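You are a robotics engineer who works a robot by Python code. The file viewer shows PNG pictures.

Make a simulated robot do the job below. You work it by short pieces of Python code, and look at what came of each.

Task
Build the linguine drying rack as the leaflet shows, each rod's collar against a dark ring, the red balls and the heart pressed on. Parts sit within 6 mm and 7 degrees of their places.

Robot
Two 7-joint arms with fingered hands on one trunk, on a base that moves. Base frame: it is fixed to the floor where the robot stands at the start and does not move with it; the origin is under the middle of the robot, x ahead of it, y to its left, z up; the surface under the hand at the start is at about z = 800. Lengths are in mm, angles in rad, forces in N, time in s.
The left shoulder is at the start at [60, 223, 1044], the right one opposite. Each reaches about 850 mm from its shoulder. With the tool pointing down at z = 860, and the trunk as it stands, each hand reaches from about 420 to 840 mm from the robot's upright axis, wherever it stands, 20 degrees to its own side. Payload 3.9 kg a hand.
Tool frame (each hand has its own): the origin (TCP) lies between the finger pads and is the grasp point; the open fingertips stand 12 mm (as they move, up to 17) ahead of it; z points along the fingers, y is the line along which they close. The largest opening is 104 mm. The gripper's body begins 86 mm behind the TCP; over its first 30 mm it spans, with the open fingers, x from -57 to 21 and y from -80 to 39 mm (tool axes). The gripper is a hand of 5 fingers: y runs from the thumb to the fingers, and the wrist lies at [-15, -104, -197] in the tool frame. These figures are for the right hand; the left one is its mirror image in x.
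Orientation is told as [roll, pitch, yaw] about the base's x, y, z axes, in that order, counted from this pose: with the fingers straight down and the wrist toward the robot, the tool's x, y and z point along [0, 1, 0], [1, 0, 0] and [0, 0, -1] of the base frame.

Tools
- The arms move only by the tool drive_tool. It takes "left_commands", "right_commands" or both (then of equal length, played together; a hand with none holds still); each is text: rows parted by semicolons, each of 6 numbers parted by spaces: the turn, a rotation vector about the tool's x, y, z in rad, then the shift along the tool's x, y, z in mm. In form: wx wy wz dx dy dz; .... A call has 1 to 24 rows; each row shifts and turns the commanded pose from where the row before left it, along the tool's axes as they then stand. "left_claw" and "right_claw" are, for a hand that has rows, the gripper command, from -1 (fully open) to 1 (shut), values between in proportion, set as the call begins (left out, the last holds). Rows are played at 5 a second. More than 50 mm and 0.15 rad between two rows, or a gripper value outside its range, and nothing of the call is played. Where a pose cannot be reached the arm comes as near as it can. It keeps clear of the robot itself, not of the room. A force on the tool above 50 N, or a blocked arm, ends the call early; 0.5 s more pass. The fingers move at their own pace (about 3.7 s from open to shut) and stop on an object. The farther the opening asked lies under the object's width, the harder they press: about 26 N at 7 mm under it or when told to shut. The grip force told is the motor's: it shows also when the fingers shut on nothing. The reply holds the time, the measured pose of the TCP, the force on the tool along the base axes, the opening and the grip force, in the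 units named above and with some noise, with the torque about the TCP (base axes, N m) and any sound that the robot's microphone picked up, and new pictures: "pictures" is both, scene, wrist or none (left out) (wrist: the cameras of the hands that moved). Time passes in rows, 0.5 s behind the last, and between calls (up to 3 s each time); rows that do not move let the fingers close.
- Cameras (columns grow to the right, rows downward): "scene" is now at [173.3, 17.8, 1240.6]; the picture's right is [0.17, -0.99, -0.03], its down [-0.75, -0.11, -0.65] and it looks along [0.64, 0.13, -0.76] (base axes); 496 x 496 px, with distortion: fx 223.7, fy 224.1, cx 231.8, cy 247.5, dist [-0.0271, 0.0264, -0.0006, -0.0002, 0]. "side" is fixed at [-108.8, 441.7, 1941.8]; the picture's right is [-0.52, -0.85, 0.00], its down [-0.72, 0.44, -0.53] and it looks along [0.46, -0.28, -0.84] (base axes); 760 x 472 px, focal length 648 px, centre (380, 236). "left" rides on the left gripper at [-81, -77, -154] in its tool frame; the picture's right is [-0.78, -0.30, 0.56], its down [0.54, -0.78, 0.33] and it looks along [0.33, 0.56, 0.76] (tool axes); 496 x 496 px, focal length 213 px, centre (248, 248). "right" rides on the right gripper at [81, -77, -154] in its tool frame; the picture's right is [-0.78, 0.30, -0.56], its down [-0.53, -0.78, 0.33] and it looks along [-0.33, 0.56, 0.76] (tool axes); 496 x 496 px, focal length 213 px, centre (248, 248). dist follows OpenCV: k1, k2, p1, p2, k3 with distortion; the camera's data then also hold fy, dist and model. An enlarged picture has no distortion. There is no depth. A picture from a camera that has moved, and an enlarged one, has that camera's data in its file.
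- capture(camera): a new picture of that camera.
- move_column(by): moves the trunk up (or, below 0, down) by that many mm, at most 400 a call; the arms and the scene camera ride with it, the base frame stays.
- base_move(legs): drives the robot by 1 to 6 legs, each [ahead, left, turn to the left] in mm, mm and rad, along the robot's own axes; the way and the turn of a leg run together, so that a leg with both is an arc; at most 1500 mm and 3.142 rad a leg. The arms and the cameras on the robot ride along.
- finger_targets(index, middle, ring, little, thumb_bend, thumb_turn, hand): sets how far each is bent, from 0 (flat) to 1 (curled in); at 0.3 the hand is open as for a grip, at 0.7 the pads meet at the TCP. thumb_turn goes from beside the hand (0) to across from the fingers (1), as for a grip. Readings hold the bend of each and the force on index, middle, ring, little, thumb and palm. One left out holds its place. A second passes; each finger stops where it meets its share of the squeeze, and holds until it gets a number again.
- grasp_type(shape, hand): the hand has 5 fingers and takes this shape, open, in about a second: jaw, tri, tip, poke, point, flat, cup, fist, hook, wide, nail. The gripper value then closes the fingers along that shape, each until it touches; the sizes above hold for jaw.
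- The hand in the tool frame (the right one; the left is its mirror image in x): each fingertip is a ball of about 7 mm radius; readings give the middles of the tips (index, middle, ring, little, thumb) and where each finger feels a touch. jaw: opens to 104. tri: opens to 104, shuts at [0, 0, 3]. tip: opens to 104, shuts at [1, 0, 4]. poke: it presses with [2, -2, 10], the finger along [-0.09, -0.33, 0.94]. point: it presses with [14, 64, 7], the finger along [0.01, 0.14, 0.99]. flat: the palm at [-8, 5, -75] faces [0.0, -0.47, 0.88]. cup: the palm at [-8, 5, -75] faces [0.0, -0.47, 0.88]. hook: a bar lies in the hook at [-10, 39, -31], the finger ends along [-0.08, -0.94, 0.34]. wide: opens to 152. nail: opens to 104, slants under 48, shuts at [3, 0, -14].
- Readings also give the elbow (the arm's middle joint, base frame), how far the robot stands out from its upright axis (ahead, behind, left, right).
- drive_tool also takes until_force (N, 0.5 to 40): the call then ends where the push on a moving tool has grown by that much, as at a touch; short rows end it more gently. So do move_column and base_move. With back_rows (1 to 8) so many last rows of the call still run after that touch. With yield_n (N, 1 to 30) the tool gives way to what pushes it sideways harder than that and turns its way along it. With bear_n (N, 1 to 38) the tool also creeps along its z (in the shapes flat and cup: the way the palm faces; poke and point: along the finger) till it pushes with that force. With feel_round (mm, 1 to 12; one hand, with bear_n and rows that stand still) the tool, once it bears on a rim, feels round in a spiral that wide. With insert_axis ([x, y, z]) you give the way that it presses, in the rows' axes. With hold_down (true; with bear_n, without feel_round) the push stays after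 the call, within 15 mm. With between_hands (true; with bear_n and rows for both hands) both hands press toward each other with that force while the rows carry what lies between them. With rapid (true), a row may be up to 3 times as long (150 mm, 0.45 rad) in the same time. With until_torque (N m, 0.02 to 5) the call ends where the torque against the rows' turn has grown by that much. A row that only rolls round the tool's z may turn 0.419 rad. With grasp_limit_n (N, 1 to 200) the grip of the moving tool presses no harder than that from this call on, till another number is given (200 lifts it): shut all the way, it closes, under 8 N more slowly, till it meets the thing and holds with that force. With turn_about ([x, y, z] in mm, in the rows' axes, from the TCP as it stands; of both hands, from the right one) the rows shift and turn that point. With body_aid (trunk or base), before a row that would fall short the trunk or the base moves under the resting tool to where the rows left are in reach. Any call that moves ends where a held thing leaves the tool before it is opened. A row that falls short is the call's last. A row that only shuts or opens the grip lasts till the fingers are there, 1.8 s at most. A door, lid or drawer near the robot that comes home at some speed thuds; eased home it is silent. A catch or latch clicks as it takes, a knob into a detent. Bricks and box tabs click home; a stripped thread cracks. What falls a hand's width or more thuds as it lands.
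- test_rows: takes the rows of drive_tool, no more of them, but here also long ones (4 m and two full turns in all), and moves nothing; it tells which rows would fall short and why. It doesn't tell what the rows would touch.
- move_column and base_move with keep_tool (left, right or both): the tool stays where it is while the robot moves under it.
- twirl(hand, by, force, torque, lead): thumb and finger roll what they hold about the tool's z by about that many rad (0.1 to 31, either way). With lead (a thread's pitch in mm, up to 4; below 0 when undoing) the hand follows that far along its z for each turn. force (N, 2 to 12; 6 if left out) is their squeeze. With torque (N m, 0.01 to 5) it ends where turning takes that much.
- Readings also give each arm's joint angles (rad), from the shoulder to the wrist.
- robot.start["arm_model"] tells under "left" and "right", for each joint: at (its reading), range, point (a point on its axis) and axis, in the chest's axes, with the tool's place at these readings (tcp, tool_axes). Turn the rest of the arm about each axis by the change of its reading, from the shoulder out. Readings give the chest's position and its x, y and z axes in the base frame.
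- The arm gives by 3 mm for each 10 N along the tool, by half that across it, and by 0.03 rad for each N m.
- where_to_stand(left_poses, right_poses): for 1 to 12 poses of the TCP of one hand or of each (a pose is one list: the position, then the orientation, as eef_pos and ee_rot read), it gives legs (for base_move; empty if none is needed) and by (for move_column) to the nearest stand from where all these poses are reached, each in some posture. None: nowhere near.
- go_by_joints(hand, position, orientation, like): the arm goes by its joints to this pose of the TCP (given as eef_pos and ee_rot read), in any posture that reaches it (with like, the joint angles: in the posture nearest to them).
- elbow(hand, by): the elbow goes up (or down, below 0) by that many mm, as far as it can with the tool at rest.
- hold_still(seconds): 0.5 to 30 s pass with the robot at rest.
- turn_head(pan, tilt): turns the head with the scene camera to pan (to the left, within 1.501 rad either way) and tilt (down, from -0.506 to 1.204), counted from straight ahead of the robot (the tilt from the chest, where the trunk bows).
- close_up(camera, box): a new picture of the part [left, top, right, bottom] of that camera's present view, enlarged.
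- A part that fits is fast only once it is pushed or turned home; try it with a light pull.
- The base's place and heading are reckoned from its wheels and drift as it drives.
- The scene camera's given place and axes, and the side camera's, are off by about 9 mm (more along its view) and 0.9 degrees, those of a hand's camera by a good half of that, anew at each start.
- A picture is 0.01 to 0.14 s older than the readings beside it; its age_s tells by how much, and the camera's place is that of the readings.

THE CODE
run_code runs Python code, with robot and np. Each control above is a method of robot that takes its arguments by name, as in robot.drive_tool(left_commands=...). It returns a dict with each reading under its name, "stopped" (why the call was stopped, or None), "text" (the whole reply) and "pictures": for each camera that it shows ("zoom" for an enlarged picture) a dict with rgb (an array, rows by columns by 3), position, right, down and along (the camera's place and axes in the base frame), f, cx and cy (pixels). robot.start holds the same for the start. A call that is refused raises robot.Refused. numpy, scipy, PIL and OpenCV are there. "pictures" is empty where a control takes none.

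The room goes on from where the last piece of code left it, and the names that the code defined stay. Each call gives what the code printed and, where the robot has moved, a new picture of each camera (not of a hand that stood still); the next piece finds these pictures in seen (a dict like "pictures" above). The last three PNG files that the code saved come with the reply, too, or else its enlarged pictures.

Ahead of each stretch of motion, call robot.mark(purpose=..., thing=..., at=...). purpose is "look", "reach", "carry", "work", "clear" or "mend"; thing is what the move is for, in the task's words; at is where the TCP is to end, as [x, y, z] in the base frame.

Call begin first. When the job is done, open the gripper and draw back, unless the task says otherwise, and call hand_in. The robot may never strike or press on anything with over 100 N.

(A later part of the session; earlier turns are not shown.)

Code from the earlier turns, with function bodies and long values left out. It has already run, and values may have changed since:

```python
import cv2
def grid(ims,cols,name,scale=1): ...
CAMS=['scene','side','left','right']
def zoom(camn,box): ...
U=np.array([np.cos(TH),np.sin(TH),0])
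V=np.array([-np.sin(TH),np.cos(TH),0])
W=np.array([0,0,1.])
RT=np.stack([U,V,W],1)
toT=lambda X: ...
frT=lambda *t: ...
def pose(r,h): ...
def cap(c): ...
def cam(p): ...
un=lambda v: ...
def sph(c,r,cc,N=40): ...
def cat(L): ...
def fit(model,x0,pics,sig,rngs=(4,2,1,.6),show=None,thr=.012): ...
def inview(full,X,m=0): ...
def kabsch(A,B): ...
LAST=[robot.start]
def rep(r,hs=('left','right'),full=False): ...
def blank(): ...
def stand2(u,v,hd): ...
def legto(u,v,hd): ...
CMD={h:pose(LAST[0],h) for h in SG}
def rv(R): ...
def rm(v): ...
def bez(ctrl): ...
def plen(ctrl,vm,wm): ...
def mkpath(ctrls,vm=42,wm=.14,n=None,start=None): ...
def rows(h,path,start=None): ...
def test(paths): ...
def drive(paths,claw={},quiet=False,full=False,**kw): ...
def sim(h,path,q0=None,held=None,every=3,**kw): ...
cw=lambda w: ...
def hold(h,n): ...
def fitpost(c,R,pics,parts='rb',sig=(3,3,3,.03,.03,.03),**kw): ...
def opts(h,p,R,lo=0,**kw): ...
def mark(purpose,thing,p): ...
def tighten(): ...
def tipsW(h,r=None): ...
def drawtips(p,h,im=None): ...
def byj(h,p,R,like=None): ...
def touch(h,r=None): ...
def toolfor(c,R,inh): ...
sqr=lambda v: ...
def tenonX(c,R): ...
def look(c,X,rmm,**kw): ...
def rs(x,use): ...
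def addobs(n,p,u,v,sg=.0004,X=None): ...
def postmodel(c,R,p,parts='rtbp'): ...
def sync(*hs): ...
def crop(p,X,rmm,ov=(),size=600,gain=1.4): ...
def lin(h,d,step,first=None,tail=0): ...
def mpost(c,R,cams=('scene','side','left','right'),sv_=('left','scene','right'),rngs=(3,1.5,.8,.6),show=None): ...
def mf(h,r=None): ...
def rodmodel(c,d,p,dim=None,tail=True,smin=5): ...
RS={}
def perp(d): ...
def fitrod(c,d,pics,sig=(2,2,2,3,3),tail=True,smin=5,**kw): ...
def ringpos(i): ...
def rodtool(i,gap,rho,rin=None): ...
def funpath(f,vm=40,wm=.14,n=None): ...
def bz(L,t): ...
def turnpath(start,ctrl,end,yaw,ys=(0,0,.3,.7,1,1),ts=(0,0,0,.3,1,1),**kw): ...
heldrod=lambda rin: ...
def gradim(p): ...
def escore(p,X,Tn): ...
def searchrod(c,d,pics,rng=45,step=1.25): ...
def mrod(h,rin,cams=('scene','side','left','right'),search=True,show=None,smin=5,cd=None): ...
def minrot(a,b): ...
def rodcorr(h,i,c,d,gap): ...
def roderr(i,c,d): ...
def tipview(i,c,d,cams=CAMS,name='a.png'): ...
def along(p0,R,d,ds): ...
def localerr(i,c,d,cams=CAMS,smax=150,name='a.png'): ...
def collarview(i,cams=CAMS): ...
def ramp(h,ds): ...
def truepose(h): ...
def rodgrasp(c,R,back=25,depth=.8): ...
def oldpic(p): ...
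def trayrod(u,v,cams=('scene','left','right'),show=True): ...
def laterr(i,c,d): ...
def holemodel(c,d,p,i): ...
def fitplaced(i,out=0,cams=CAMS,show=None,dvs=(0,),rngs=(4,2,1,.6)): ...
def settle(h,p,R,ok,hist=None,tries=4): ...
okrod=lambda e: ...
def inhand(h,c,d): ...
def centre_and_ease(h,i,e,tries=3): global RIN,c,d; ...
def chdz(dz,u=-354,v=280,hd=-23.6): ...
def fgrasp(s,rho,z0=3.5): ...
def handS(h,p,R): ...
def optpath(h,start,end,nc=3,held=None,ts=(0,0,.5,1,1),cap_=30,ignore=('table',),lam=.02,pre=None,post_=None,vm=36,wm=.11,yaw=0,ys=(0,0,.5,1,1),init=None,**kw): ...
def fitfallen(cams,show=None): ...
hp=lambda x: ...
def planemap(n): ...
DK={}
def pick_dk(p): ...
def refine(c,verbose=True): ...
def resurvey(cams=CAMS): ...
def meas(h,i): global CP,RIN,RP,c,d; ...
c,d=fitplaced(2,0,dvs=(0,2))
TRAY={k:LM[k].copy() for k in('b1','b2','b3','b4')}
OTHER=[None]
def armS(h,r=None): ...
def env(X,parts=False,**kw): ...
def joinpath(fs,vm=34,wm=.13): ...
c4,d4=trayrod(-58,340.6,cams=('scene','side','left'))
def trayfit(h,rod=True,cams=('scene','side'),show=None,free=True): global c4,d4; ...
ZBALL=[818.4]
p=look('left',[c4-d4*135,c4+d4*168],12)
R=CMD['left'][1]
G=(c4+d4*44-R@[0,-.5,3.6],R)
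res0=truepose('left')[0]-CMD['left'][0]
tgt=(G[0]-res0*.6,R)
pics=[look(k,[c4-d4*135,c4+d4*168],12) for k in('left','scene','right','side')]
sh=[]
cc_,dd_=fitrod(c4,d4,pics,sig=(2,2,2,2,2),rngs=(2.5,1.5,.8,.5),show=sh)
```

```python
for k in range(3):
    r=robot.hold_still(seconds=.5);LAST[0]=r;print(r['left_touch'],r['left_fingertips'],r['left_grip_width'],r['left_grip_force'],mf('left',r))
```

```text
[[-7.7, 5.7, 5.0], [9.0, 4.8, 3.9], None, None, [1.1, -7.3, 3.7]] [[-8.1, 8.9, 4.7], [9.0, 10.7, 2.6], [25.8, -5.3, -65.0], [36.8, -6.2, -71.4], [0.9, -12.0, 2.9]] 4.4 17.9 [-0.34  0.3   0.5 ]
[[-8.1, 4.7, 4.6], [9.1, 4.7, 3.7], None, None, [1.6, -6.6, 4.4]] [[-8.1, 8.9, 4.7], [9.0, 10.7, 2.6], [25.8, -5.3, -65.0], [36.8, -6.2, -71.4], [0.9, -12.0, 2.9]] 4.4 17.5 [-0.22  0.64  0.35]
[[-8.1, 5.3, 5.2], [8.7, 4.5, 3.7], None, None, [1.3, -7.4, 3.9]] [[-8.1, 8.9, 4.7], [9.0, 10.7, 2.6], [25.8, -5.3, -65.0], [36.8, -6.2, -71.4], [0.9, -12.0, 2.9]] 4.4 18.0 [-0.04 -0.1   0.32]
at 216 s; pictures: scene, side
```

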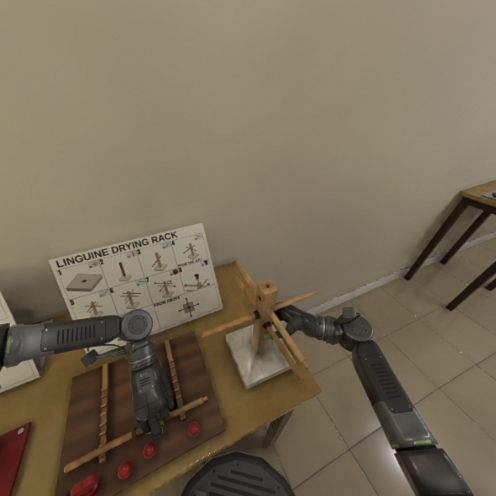

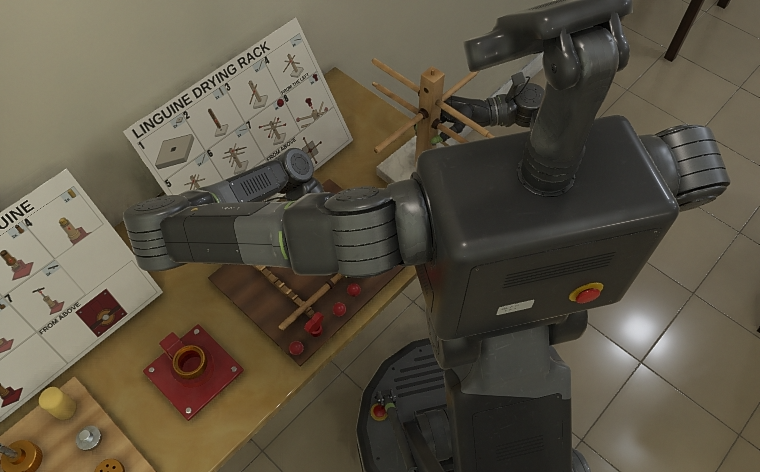

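```python
R=CMD['left'][1]
r=drive({'left':hold('left',3)+ramp('left',[R@[0,.6,1.3]])},claw={'left':cw(14)},quiet=True)
trayfit('left',rod=False,free=False)
pics=[look(k,[c4-d4*135,c4+d4*168],12) for k in('left',)];resurvey(('scene','right'));pics+=[look(k,[c4-d4*135,c4+d4*168],12) for k in('scene','right')]
c4,d4=fitrod(cc_,dd_,pics,sig=(1,1,1,1,1),rngs=(1.5,.8,.5));a,b=inhand('left',c4,d4);o=a-b*a[0]/b[0];print(toT(c4))
if 2.2<o[2]<3.6:
    r=drive({'left':hold('left',2)},claw={'left':1},grasp_limit_n=16,full=True)
blank()
```

```text
dk [ 0.23  1.42 -0.27] [-1.14  1.59 -0.08] (151, 0.07)
in hand: at x=0 [0.   0.11 1.7 ] dir [99.98  0.08  1.84] collar [-43.53   0.07   0.89]
[-58.   339.43 826.44]
at 218 s; pictures: scene, left, side, z.png
```

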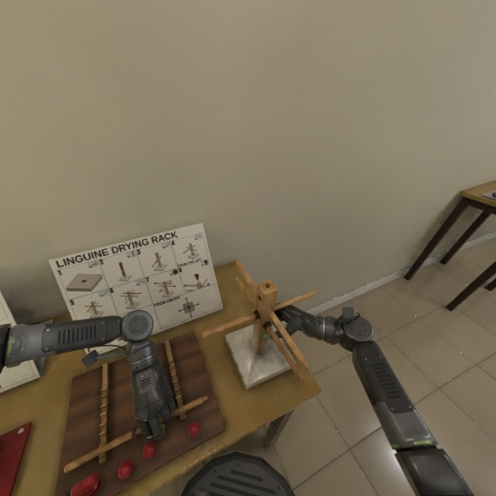

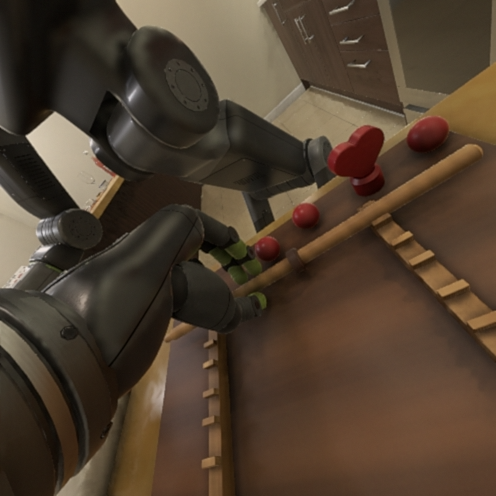

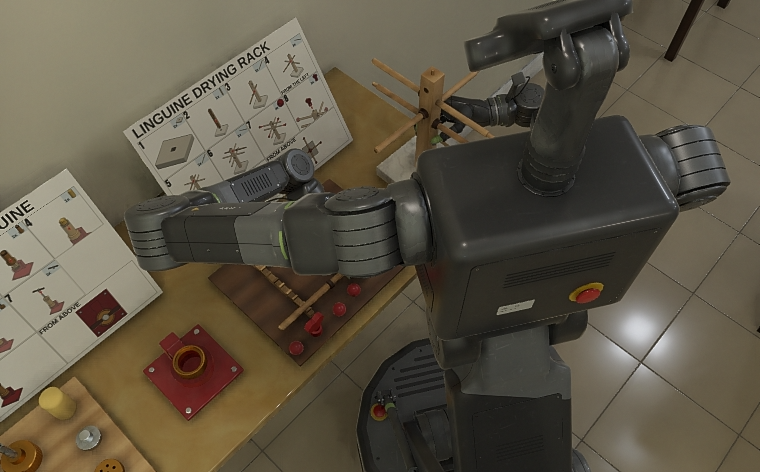

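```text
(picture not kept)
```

```python
r=drive({'left':hold('left',2)},claw={'left':1},grasp_limit_n=16,full=True)
def seat(h,r):
    t=r[h+'_touch'];f=r[h+'_fingertips'];return [round(t[i][2]-f[i][2],1) if t[i] else None for i in(0,1,4)],[t[i][2] if t[i] else None for i in(0,1,4)]
print(seat('left',r))
r=robot.hold_still(seconds=.5);LAST[0]=r;print(seat('left',r),r['left_grip_width'],r['left_grip_force'],mf('left',r))
trayfit('left',rod=False,free=False);resurvey(('scene','right'))
c4,d4=fitrod(c4,d4,[look(k,[c4-d4*135,c4+d4*168],12) for k in('left','scene','right')],sig=(1,1,1,1,1),rngs=(2,1.5,.8,.5));RIN=inhand('left',c4,d4);print(toT(c4))
grid([crop(look(k,G[0],40),G[0],38,gain=2.) for k in('left','right')],3,'a.png')
```

```text
left err T [ 0.14  0.08 -0.26] deg [ 0.11 -0.05  0.08]
t 219.7 stopped: None []
left T [-58.47 296.4  828.9 ] rot [ 0.02 -0.26 -2.88] F [ 1.49  0.53 -1.2 ] M [ 0.02 -0.01 -0.04] w 6.3 g 16.1 
   q [0.89, 1.059, -1.545, 1.848, 1.991, -1.353, -1.983] ff [6.8, 7.3, 0.0, 0.1, 15.4, 0.0]
   tips [[-7.2, 10.0, 4.0], [8.6, 9.3, 4.1], [24.3, -7.1, -62.6], [35.9, -6.7, -67.8], [0.5, -10.7, 2.5]] [('left_touch', [[-8.0, 5.9, 2.5], [8.0, 6.4, 3.5], None, None, [-0.1, -5.0, 2.3]])]
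([-1.5, -0.6, -0.2], [2.5, 3.5, 2.3])
([-1.7, -0.7, -0.6], [2.3, 3.4, 1.9]) 6.3 15.4 [ 0.97  0.12 -0.12]
dk [ 0.27  1.31 -0.48] [-1.4   0.77  0.27] (150, 0.07)
in hand: at x=0 [0.   1.5  0.98] dir [100.     0.07   0.9 ] collar [-43.48   1.47   0.58]
[-58.94 339.54 827.31]
at 220 s; pictures: scene, left, side, a.png
```

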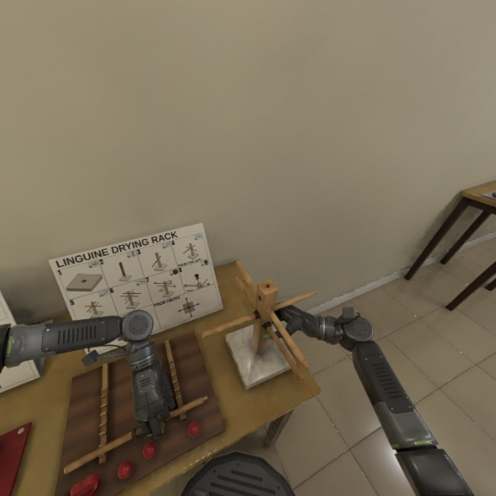

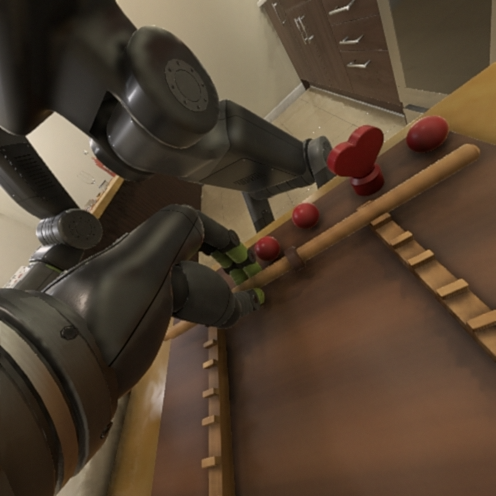

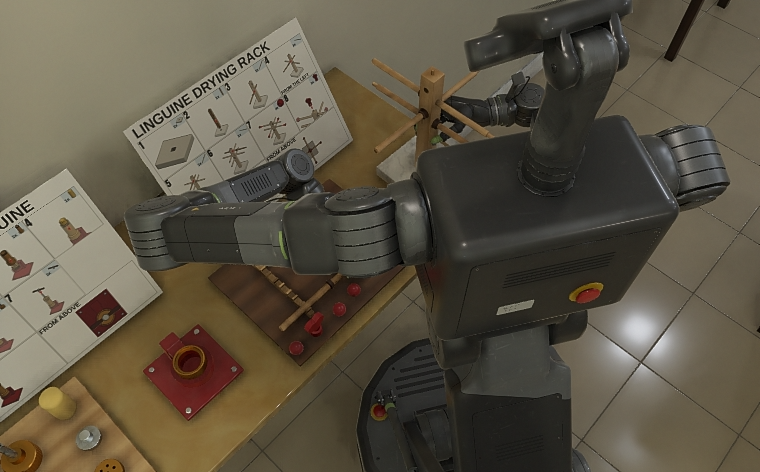

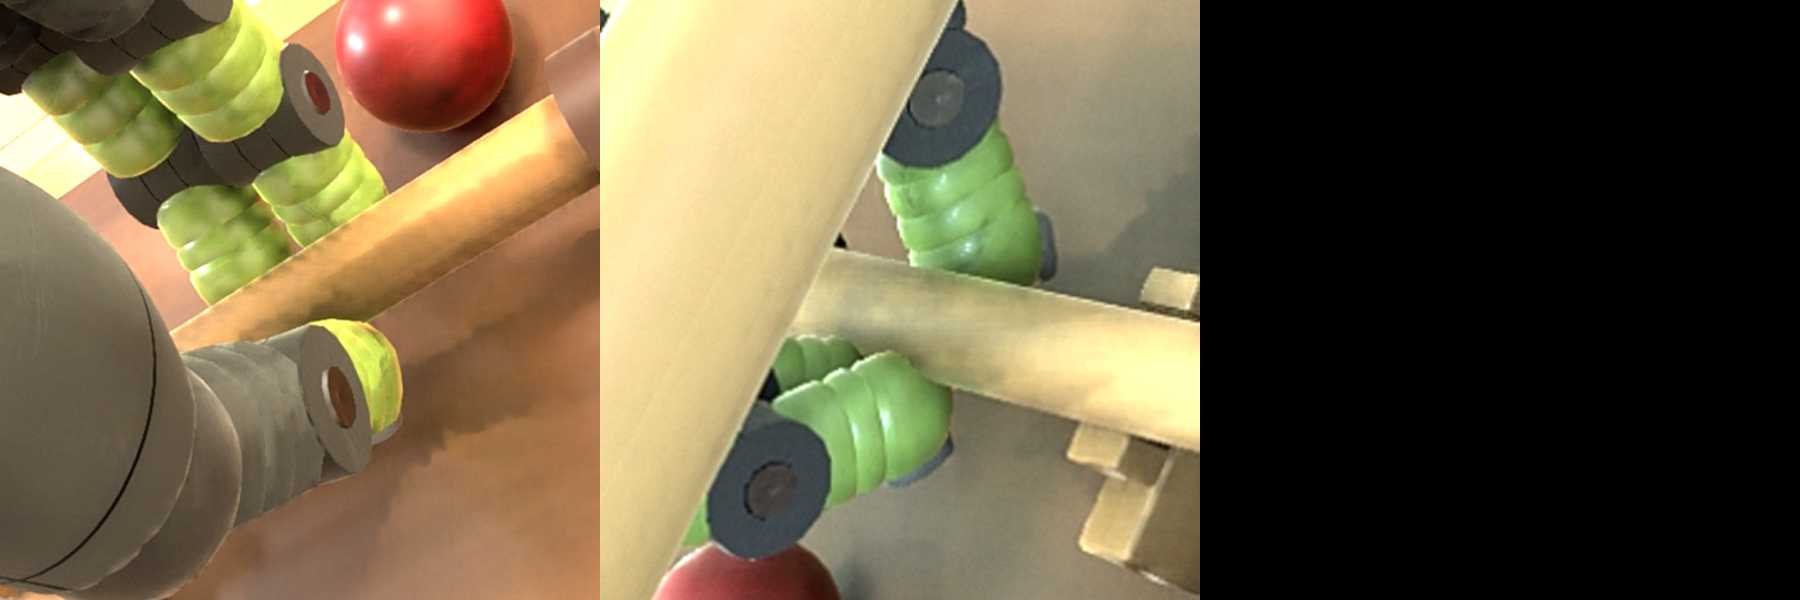

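```python
def rodseat():
    global c4,d4
    trayfit('left',rod=False,free=False);resurvey(('scene','right'))
    c4,d4=fitrod(c4,d4,[look(k,[c4-d4*135,c4+d4*168],12) for k in('left','scene','right')],sig=(1,1,1,1,1),rngs=(2,1.5,.8,.5));a,b=inhand('left',c4,d4);print(toT(c4),toT(truepose('left')[0]),toT(CMD['left'][0]));return a-b*a[0]/b[0],(a,b)
r=drive({'left':hold('left',3)+ramp('left',[R@[0,0,-.8]])},claw={'left':cw(14)},quiet=True)
for k in range(4):
    o,RIN=rodseat()
    if 2.5<o[2]<3.45:
        r=drive({'left':hold('left',2)},claw={'left':1},grasp_limit_n=16,full=True);print(seat('left',r));o,RIN=rodseat();break
    if k<3: r=drive({'left':ramp('left',[R@[0,0,(o[2]-3)*.6]])},quiet=True)
blank()
```

```text
dk [-0.38  0.15  0.2 ] [ 0.19  0.48 -0.89] (150, 0.08)
in hand: at x=0 [ 0.   -2.05  3.04] dir [99.99 -0.29  1.67] collar [-44.67  -1.92   2.3 ]
[-58.84 339.25 826.34] [-59.8  294.63 829.78] [-58.4  296.33 829.94]
left err T [-1.31 -1.46 -0.14] deg [ 0.11 -0.05  0.08]
t 223.9 stopped: None []
left T [-59.71 294.87 829.8 ] rot [ 0.02 -0.26 -2.88] F [ 0.03  0.1  -0.2 ] M [-0.   -0.01  0.02] w 7.1 g 16.1 
   q [0.89, 1.059, -1.545, 1.852, 1.993, -1.353, -1.979] ff [6.8, 7.8, 0.1, 0.0, 14.5, 0.0]
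   tips [[-8.1, 8.8, 3.4], [7.7, 9.1, 3.9], [24.8, -6.9, -63.2], [36.2, -7.0, -68.2], [0.4, -11.5, 3.2]] [('left_touch', [[-9.0, 4.1, 3.2], [8.8, 4.3, 2.9], None, None, [-0.2, -7.5, 2.8]])]
([-0.2, -1.0, -0.4], [3.2, 2.9, 2.8])
dk [-0.26  0.08  0.08] [ 0.11  0.06 -0.51] (147, 0.08)
in hand: at x=0 [ 0.   -2.05  2.67] dir [99.99  0.04  1.45] collar [-45.18  -2.07   2.01]
[-58.6  339.77 826.62] [-59.77 294.63 829.87] [-58.4  296.33 829.94]
at 224 s; pictures: scene, side, z.png
```

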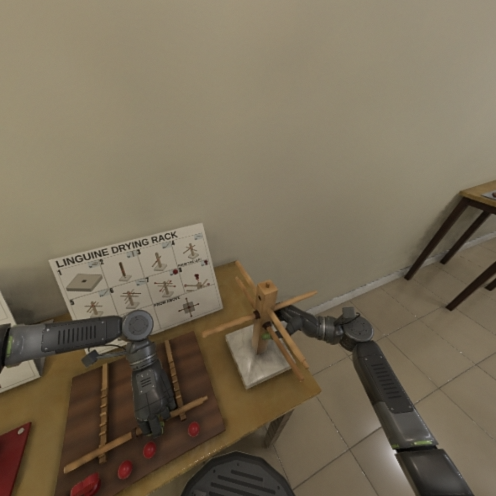

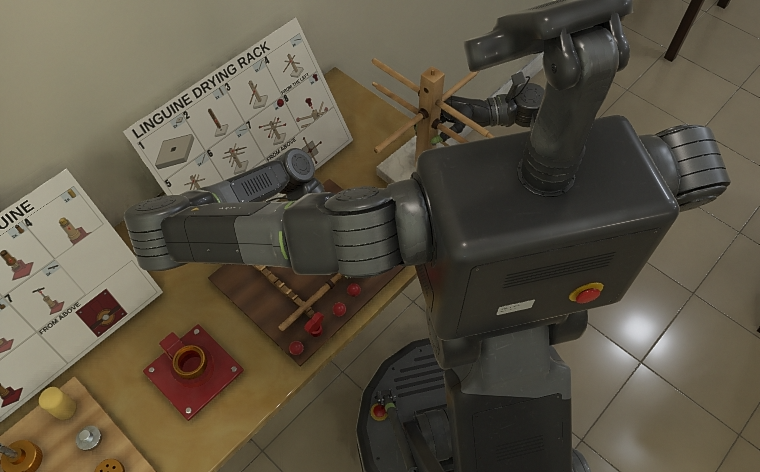

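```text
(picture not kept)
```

```python
mark('carry','fourth rod',rodtool(3,-60,15,RIN)[0])
r=drive({'left':ramp('left',[W*2,W*8,W*16+U*1,W*22+U*3])},full=True);print(seat('left',r))
c4=c4+W*21+U*3;o,RIN=rodseat()
E=rodtool(3,14,15,RIN);OTHER[0]=armS('right')
pc=optpath('left',CMD['left'],E,held=heldrod(RIN),nrods=3,pre=W*90+U*15,post_=W*70-V*14,yaw=180,ys=(0,0,0.05,.3,.75,1,1),ts=(0,0,.5,1,1),init=[frT(40,280,1150),frT(40,60,1250)],vm=30,wm=.115,cap_=55,lam=.02,ignore=('table','b2','b3','heart','b1','b4'))
print(len(pc));sim('left',pc,held=heldrod(RIN),nrods=3,every=2);test({'left':pc});blank()
```

```text
left err T [-1.28 -1.76 -1.24] deg [ 0.11 -0.05  0.08]
t 225.2 stopped: None []
left T [-56.69 294.57 850.7 ] rot [ 0.02 -0.26 -2.88] F [ 0.03 -1.04 -0.6 ] M [-0.02 -0.01 -0.02] w 7.1 g 16.1 
   q [0.939, 1.089, -1.548, 1.895, 2.021, -1.374, -1.955] ff [6.6, 7.8, 0.0, 0.0, 14.3, 0.0]
   tips [[-8.1, 8.8, 3.4], [7.7, 9.1, 3.9], [24.3, -4.2, -66.2], [37.1, -6.1, -71.4], [0.4, -11.5, 3.2]] [('left_touch', [[-9.5, 3.7, 3.4], [7.1, 5.4, 3.2], None, None, [-0.2, -6.6, 2.9]])]
([0.0, -0.7, -0.3], [3.4, 3.2, 2.9])
dk [-0.33  0.48 -0.28] [-1.36 -0.49 -1.8 ] (125, 0.07)
in hand: at x=0 [ 0.   -0.82  2.21] dir [99.98  0.87  1.6 ] collar [-46.5   -1.22   1.47]
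[-55.61 340.48 848.24] [-56.   294.01 850.74] [-55.4  296.33 851.94]
ctrl [[81.0, 317.0, 974.0], [277.0, -108.0, 1396.0]]
34
0 T [-52. 296. 866.] q [ 0.92  1.11 -1.47  1.91  2.03 -1.42 -1.94] dq 0.07 arm 88 hand b2 45 held heart 31
2 T [-24. 289. 916.] q [ 1.09  1.16 -1.51  1.94  2.13 -1.45 -1.87] dq 0.09 arm 84 hand rod2 84 held heart 68
4 T [  8. 267. 960.] q [ 1.3   1.18 -1.59  1.92  2.22 -1.42 -1.76] dq 0.11 arm 88 hand rod2 61 held rod2 48
6 T [  36.  237. 1000.] q [ 1.5   1.16 -1.68  1.88  2.29 -1.35 -1.61] dq 0.10 arm 85 hand rod2 54 held rod2 57
8 T [  61.  201. 1039.] q [ 1.66  1.12 -1.74  1.85  2.32 -1.25 -1.4 ] dq 0.11 arm 81 hand rod2 56 held rod2 75
10 T [  81.  163. 1074.] q [ 1.78  1.05 -1.77  1.83  2.29 -1.15 -1.14] dq 0.13 arm 86 hand rod2 81 held rod3 79
12 T [  95.  124. 1103.] q [ 1.84  0.98 -1.76  1.8   2.2  -1.07 -0.84] dq 0.16 arm 100 hand post 85 held rod2 86
14 T [ 105.   87. 1128.] q [ 1.88  0.88 -1.72  1.77  2.05 -1.03 -0.51] dq 0.17 arm 112 hand post 77 held post 92
16 T [ 111.   51. 1148.] q [ 1.9   0.78 -1.68  1.72  1.89 -1.05 -0.16] dq 0.17 arm 118 hand post 88 held post 52
18 T [ 112.   17. 1163.] q [ 1.9   0.66 -1.63  1.66  1.73 -1.11  0.16] dq 0.16 arm 128 hand post 100 held post 45
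20 T [ 109.  -16. 1174.] q [ 1.89  0.53 -1.59  1.58  1.6  -1.22  0.45] dq 0.14 arm 118 hand post 103 held post 62
22 T [ 103.  -48. 1179.] q [ 1.88  0.39 -1.56  1.48  1.5  -1.34  0.7 ] dq 0.12 arm 101 hand post 100 held post 92
24 T [  92.  -77. 1178.] q [ 1.86  0.25 -1.53  1.37  1.42 -1.45  0.93] dq 0.11 arm 83 hand post 100 held post 110
26 T [  76. -104. 1170.] q [ 1.84  0.11 -1.52  1.25  1.37 -1.56  1.14] dq 0.10 arm 67 hand post 104 held post 107
28 T [  55. -127. 1153.] q [ 1.81 -0.02 -1.52  1.13  1.34 -1.65  1.35] dq 0.11 arm 54 hand post 110 held post 78
30 T [  26. -146. 1120.] q [ 1.76 -0.13 -1.54  1.04  1.32 -1.71  1.59] dq 0.13 arm 40 hand post 98 held post 23
32 T [   4. -151. 1078.] q [ 1.7  -0.18 -1.58  1.05  1.32 -1.71  1.78] dq 0.06 arm 34 hand other 60 held post 13
33 T [   2. -150. 1070.] q [ 1.69 -0.17 -1.59  1.06  1.31 -1.7   1.8 ] dq 0.02 arm 34 hand rod2 53 held post 11
every row is in reach
left fingertips at the last pose, as now bent (base frame): [[653.0, -255.0, 1065.0], [649.0, -239.0, 1064.0], [649.0, -222.0, 1135.0], [646.0, -211.0, 1141.0], [632.0, -252.0, 1070.0]]
at 225 s; pictures: scene, left, side, z.png
```

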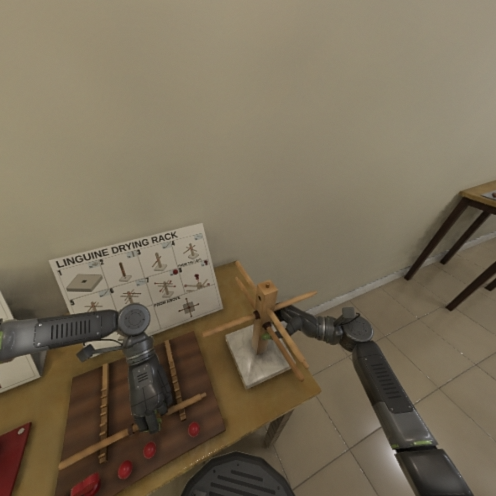

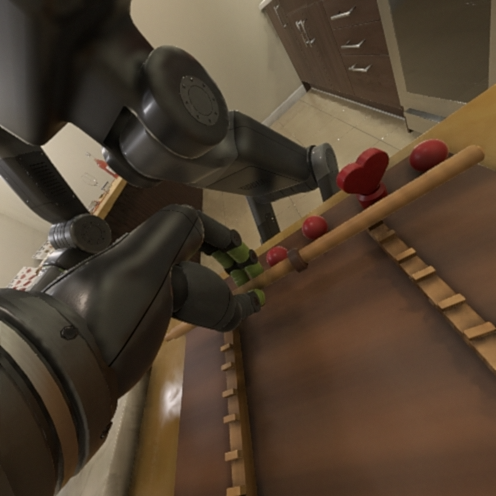

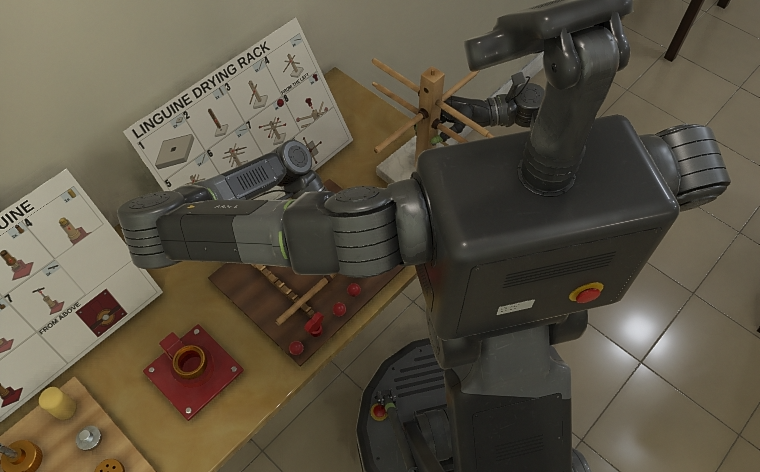

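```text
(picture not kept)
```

```python
def selfrod(h,rin):
    """rod in the hand from the hand camera alone"""
    tp=truepose(h);c_,d_=tp[0]+tp[1]@rin[0],tp[1]@rin[1]
    c_,d_=fitrod(c_,d_,[look(h,[c_-d_*135,c_+d_*168],12)],sig=(1,1,1,1.5,1.5),rngs=(3,1.5,.8,.5));print(fit.q);return inhand(h,c_,d_)
r0_=selfrod('left',RIN)
r=drive({'left':pc[:15]},full=True);print(seat('left',r))
r1_=selfrod('left',r0_)
if not r['stopped'] and np.linalg.norm(r1_[1]-r0_[1])<.03 and np.linalg.norm(r1_[0]-r0_[0])<1.5:
    r=drive({'left':pc[15:]},full=True);print(seat('left',r));r2_=selfrod('left',r1_)
    for k in CAMS: refine(k)
    e,g=meas('left',3);tipview(3,c,d)
```

```text
(122, 0.15)
in hand: at x=0 [ 0.   -1.    1.85] dir [99.98  0.92  1.66] collar [-46.36  -1.42   1.08]
left err T [-0.32  0.42 -0.93] deg [-0.2   0.13  0.17]
t 228.7 stopped: None []
left T [ 104.8    87.75 1127.1 ] rot [ 0.02 -0.   -1.62] F [-0.24  0.27  0.2 ] M [ 0.   -0.02 -0.03] w 7.0 g 16.6 
   q [1.613, 0.885, -1.358, 1.785, 1.878, -1.196, -0.41] ff [7.7, 7.0, 0.2, 0.1, 14.5, 0.0]
   tips [[-8.1, 8.8, 3.4], [8.9, 8.7, 4.6], [24.3, -4.2, -66.2], [37.1, -6.1, -71.4], [-1.0, -12.4, 2.9]] [('left_touch', [[-9.5, 4.8, 2.7], [8.9, 3.8, 2.5], None, None, [-0.5, -8.1, 3.5]])]
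([-0.7, -2.1, 0.6], [2.7, 2.5, 3.5])
(106, 0.47)
in hand: at x=0 [ 0.   -1.3   2.57] dir [99.97 -1.58  1.84] collar [-44.57  -0.6    1.75]
at 229 s; pictures: scene, left, side, 2940_zoom.png, 2945_zoom.png
```

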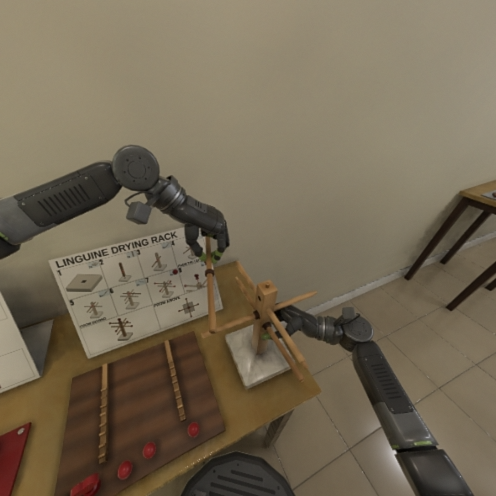

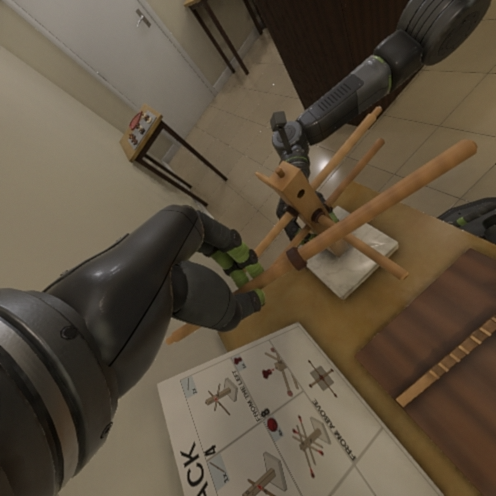

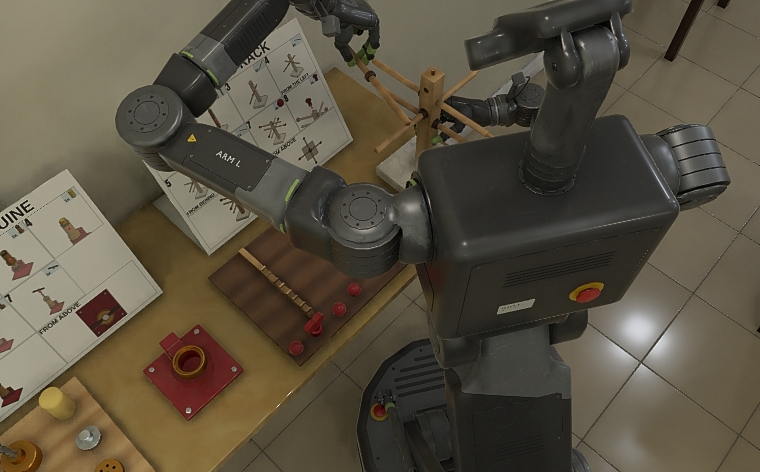

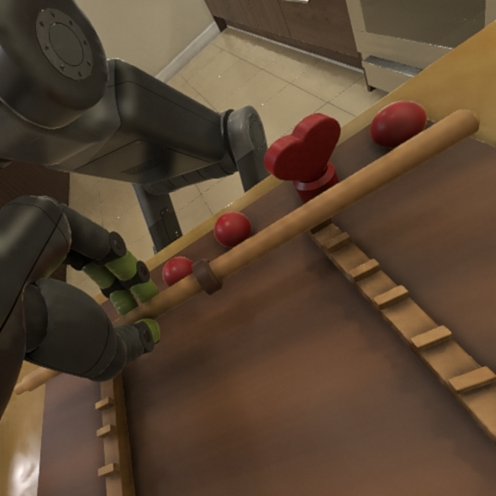

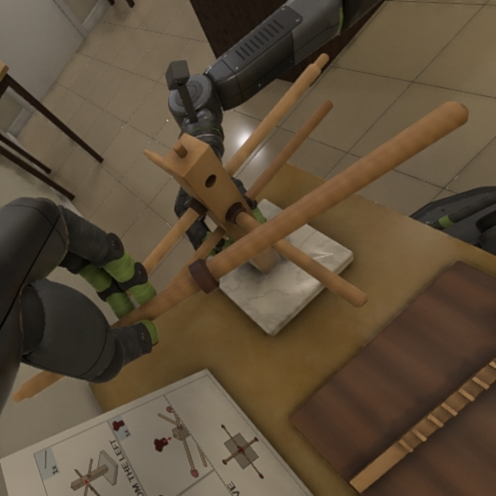

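```python
for k in CAMS: refine(k)
tp=truepose('left');c,d,_=mrod('left',RIN,search=True,cd=(tp[0]+tp[1]@r1_[0],tp[1]@r1_[1]))
sh=[];c,d=fitrod(c,d,[look(k,[c-d*135,c+d*168],12) for k in CAMS],sig=(2,2,2,3,3),rngs=(3,1.5,.8,.5),show=sh);print(fit.q);RIN=inhand('left',c,d)
grid([sqr(s) for s in sh],4,'a.png')
```

```text
scene [('L', 86), ('M', 6)] dk [ 0.26  0.28 -0.08] [ 0.32 -1.54 -0.74] res 0.05
side [('L', 58), ('M', 1)] dk [-0.18 -0.2  -0.17] [-0.19  0.13  0.08] res 0.05
left [('L', 49), ('M', 2)] dk [0.21 0.94 0.74] [-2.12  0.63 -1.13] res 0.07
right [('L', 28), ('M', 2)] dk [-0.05 -0.07  0.77] [-1.08 -0.17  1.59] res 0.07
rod collar [  62.76  102.   1125.64] dir*160 [153.46 -45.26  -1.56] (254, 0.2)
(448, 0.23)
in hand: at x=0 [ 0.   -0.93  0.84] dir [99.94 -2.45  2.53] collar [-45.45   0.19  -0.31]
at 229 s; pictures: a.png
```

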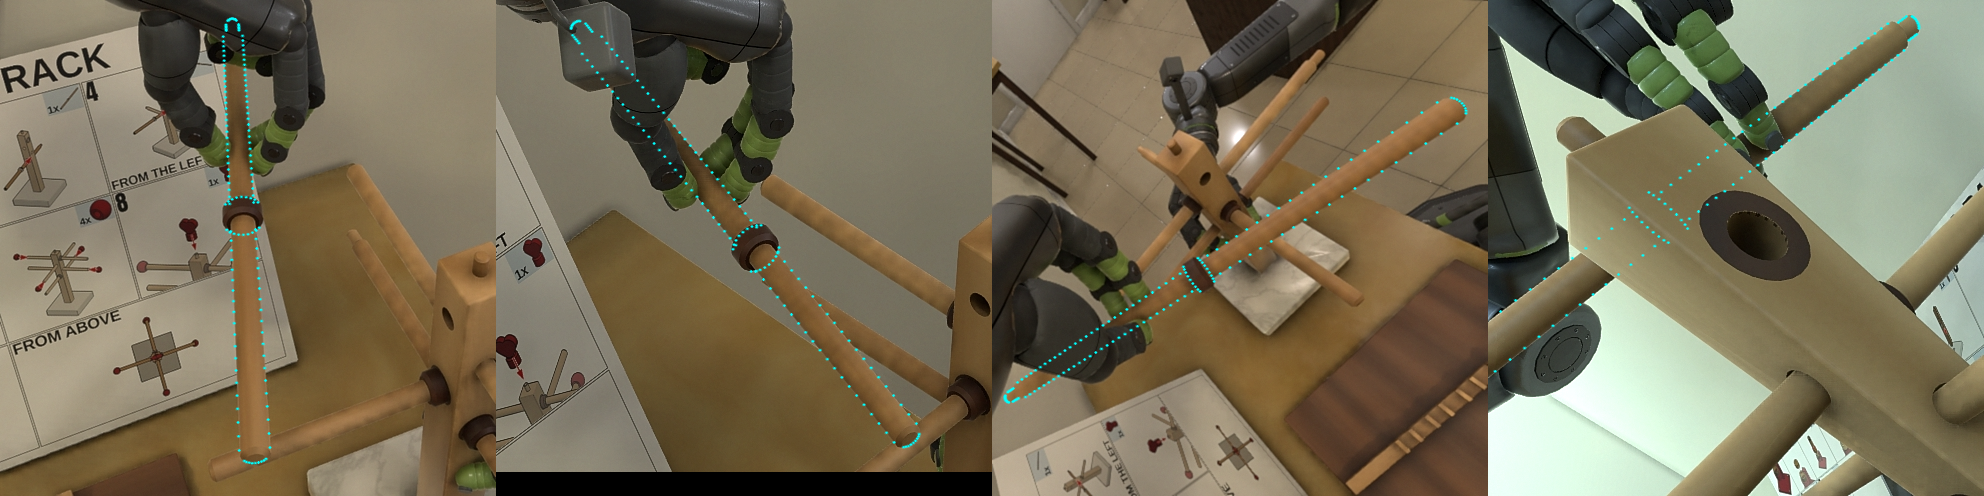

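```python
rr_=selfrod('left',RIN)
tp=truepose('left');print(toT(tp[0]),toT(pose(LAST[0],'left')[0]),toT(CMD['left'][0]))
Tp=tp[0]+np.array(LAST[0]['left_fingertips'])[[0,1,4]]@tp[1].T
ims=[]
for k in('left','scene','side','right'):
    p=look(k,tp[0],30);ims.append(crop(p,tp[0],26,[cat([sph(t,7,cam(p)[0],24) for t in Tp])[0]],gain=2.,size=490))
grid(ims,4,'a.png')
```

```text
(124, 0.22)
in hand: at x=0 [ 0.   -0.96  0.85] dir [99.93 -2.25  2.89] collar [-45.21   0.06  -0.46]
[ 105.68   88.3  1125.95] [ 104.8    87.75 1127.1 ] [ 105.12   87.32 1128.03]
at 229 s; pictures: a.png
```

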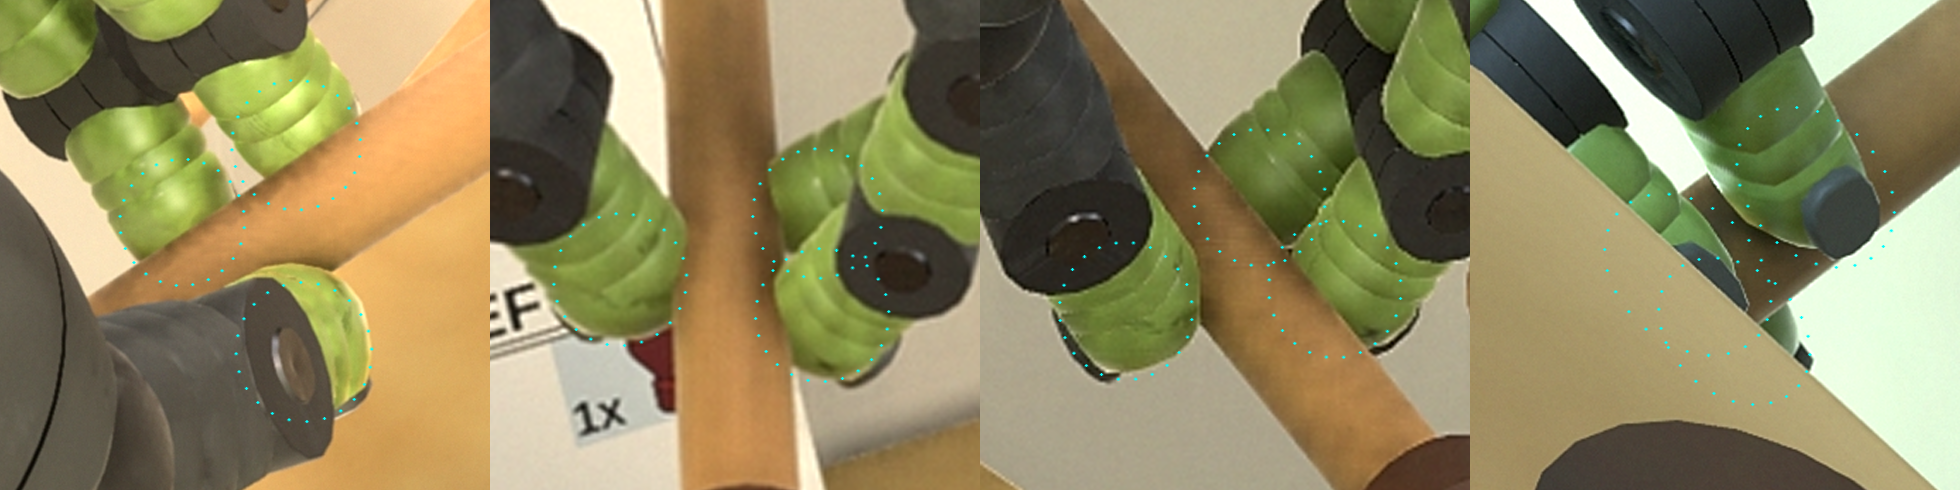

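```python
BOX=[205,225,305,325]
A_=zoom('left',BOX)['rgb'].copy()
r=robot.hold_still(seconds=2);LAST[0]=r;print(seat('left',r),r['left_fingertips'],r['left_finger forces'])
B_=zoom('left',BOX)['rgb'].copy()
resurvey();rr2=selfrod('left',rr_)
g1,g2=[cv2.cvtColor(x,cv2.COLOR_RGB2GRAY).astype(float) for x in(A_,B_)]
grid([A_,B_,np.clip(128+(B_.astype(float)-A_)*4,0,255).astype(np.uint8)],3,'a.png',1.3)
```

```text
([-0.6, -0.7, 0.4], [2.8, 3.9, 3.2]) [[-8.1, 8.8, 3.4], [8.9, 8.7, 4.6], [24.3, -4.2, -66.2], [37.1, -6.1, -71.4], [-0.3, -13.3, 2.8]] [7.7, 6.9, 0.1, 0.1, 14.6, 0.0]
(123, 0.16)
in hand: at x=0 [ 0.   -0.97  0.85] dir [99.93 -2.19  3.09] collar [-44.94   0.01  -0.54]
at 231 s; pictures: scene, side, a.png
```

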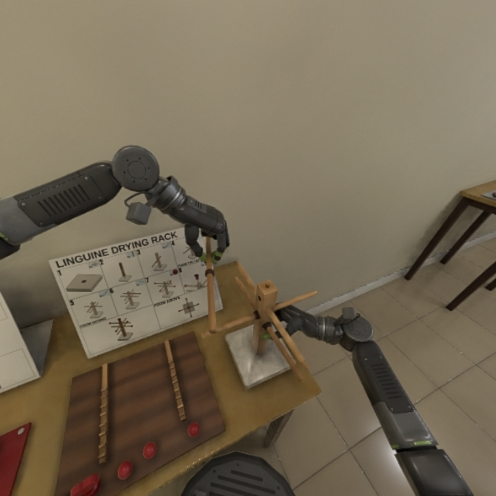

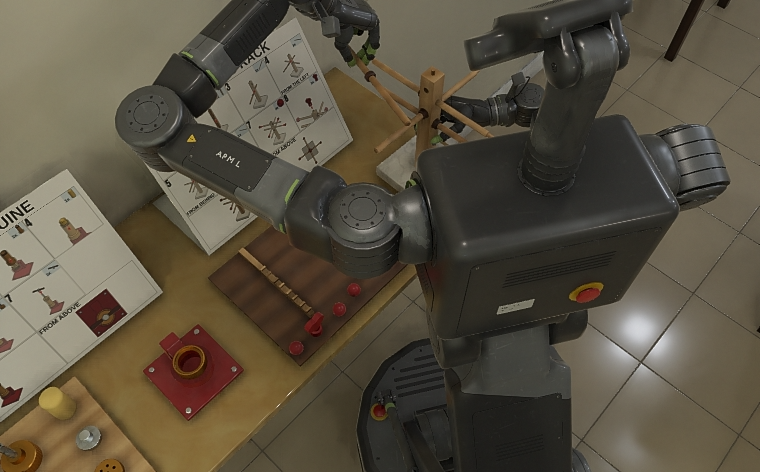

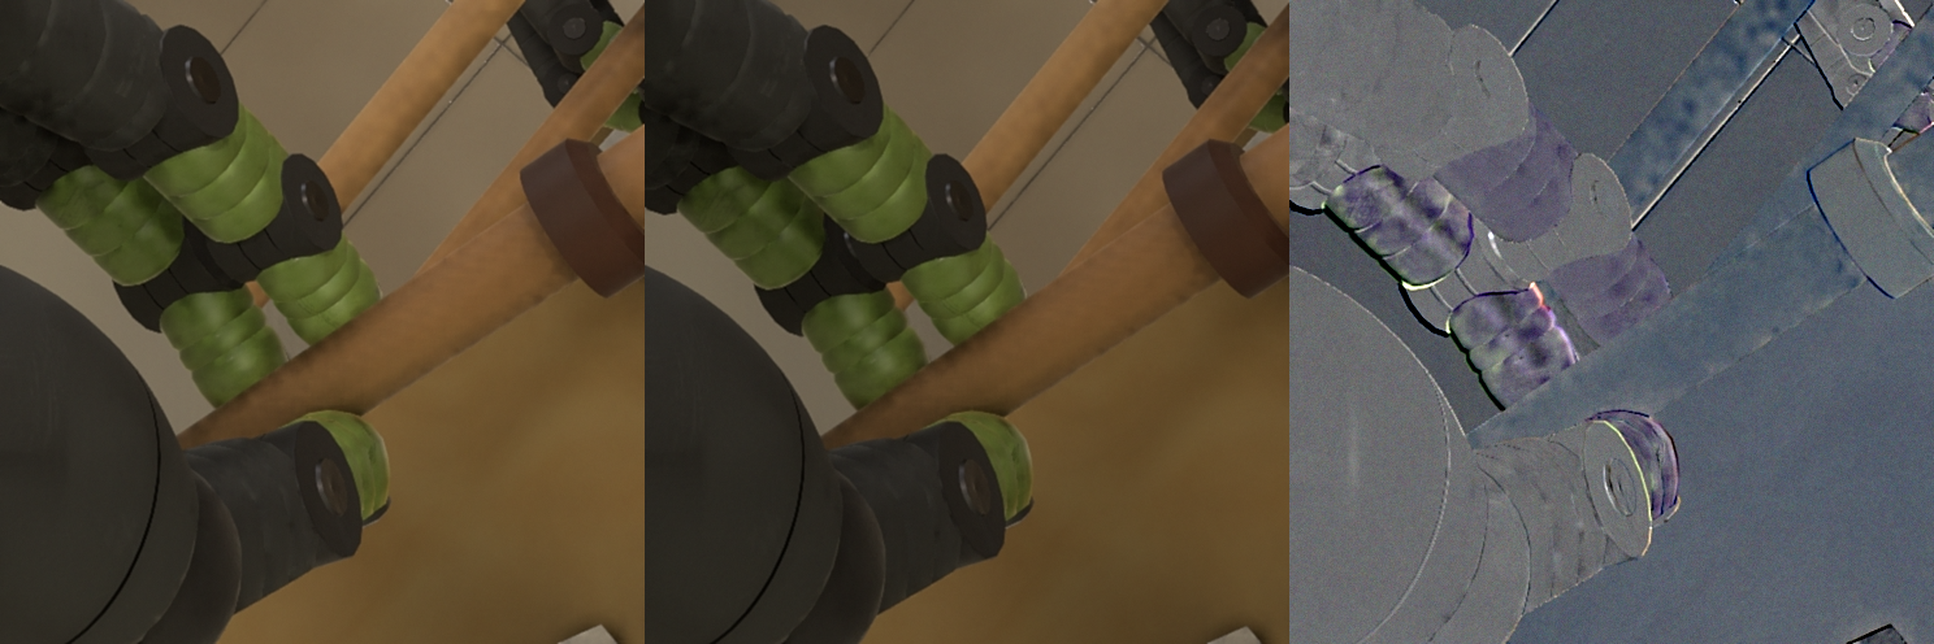

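```python
RIN=(rr2[0]+[0,0,.7],rr2[1]);E2=rodtool(3,14,15,RIN)
def retarget(path,E2):
    dp=E2[0]-path[-1][0];dr=rv(path[-1][1].T@E2[1]);n=len(path);return [(p+dp*(k+1)/n,R@rm(dr*(k+1)/n)) for k,(p,R) in enumerate(path)]
pth=joinpath([[CMD['left']],retarget(pc[15:],E2)],vm=30,wm=.115)
r=drive({'left':pth},full=True);print(seat('left',r));r2_=selfrod('left',rr2)
for k in CAMS: refine(k)
RIN=r2_;e,g=meas('left',3);tipview(3,c,d)
```

```text
left err T [-2.08 -1.52 -0.8 ] deg [ 0.05 -0.08  0.33]
t 235.0 stopped: None []
left T [   0.35 -153.06 1068.4 ] rot [0.03 0.26 0.25] F [-1.13  0.41 -1.  ] M [ 0.03 -0.05  0.02] w 6.8 g 15.9 
   q [1.74, -0.183, -1.669, 1.063, 1.401, -1.646, 1.785] ff [7.3, 7.5, 0.1, 0.1, 14.5, 0.1]
   tips [[-8.3, 9.5, 3.1], [8.9, 8.7, 4.6], [24.3, -4.2, -66.2], [37.1, -6.1, -71.4], [-0.3, -13.3, 2.8]] [('left_touch', [[-8.1, 5.4, 3.4], [7.9, 5.1, 4.1], None, None, [-0.3, -7.6, 3.6]])]
([0.3, -0.5, 0.8], [3.4, 4.1, 3.6])
(126, 0.17)
in hand: at x=0 [0.   1.2  1.28] dir [99.94 -2.12  2.84] collar [-44.99   2.15   0.  ]
scene [('L', 34), ('M', 6)] dk [-0.43  0.14 -0.21] [ 0.21 -0.97 -1.25] res 0.07
side [('L', 93), ('M', 1)] dk [-0.1  -0.16 -0.04] [-0.15  0.08  0.01] res 0.05
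left [('L', 29)] dk [ 0.06  0.98 -0.28] [-2.92 -1.58 -0.57] res 0.07
right [('L', 26), ('M', 2)] dk [ 0.17 -0.17  1.66] [-1.41 -1.69  0.13] res 0.08
rod collar [   1.03 -196.39 1065.55] dir*160 [ -2.39 159.98   1.48] (263, 0.16)
in hand: at x=0 [0.   2.02 2.23] dir [99.94 -2.38  2.52] collar [-44.51   3.09   1.11]
tip gap 13.9 lateral at ring [-1.84 -0.01 -0.99] angle [0.49 0.   0.37]
at 235 s; pictures: scene, left, side, a.png
```

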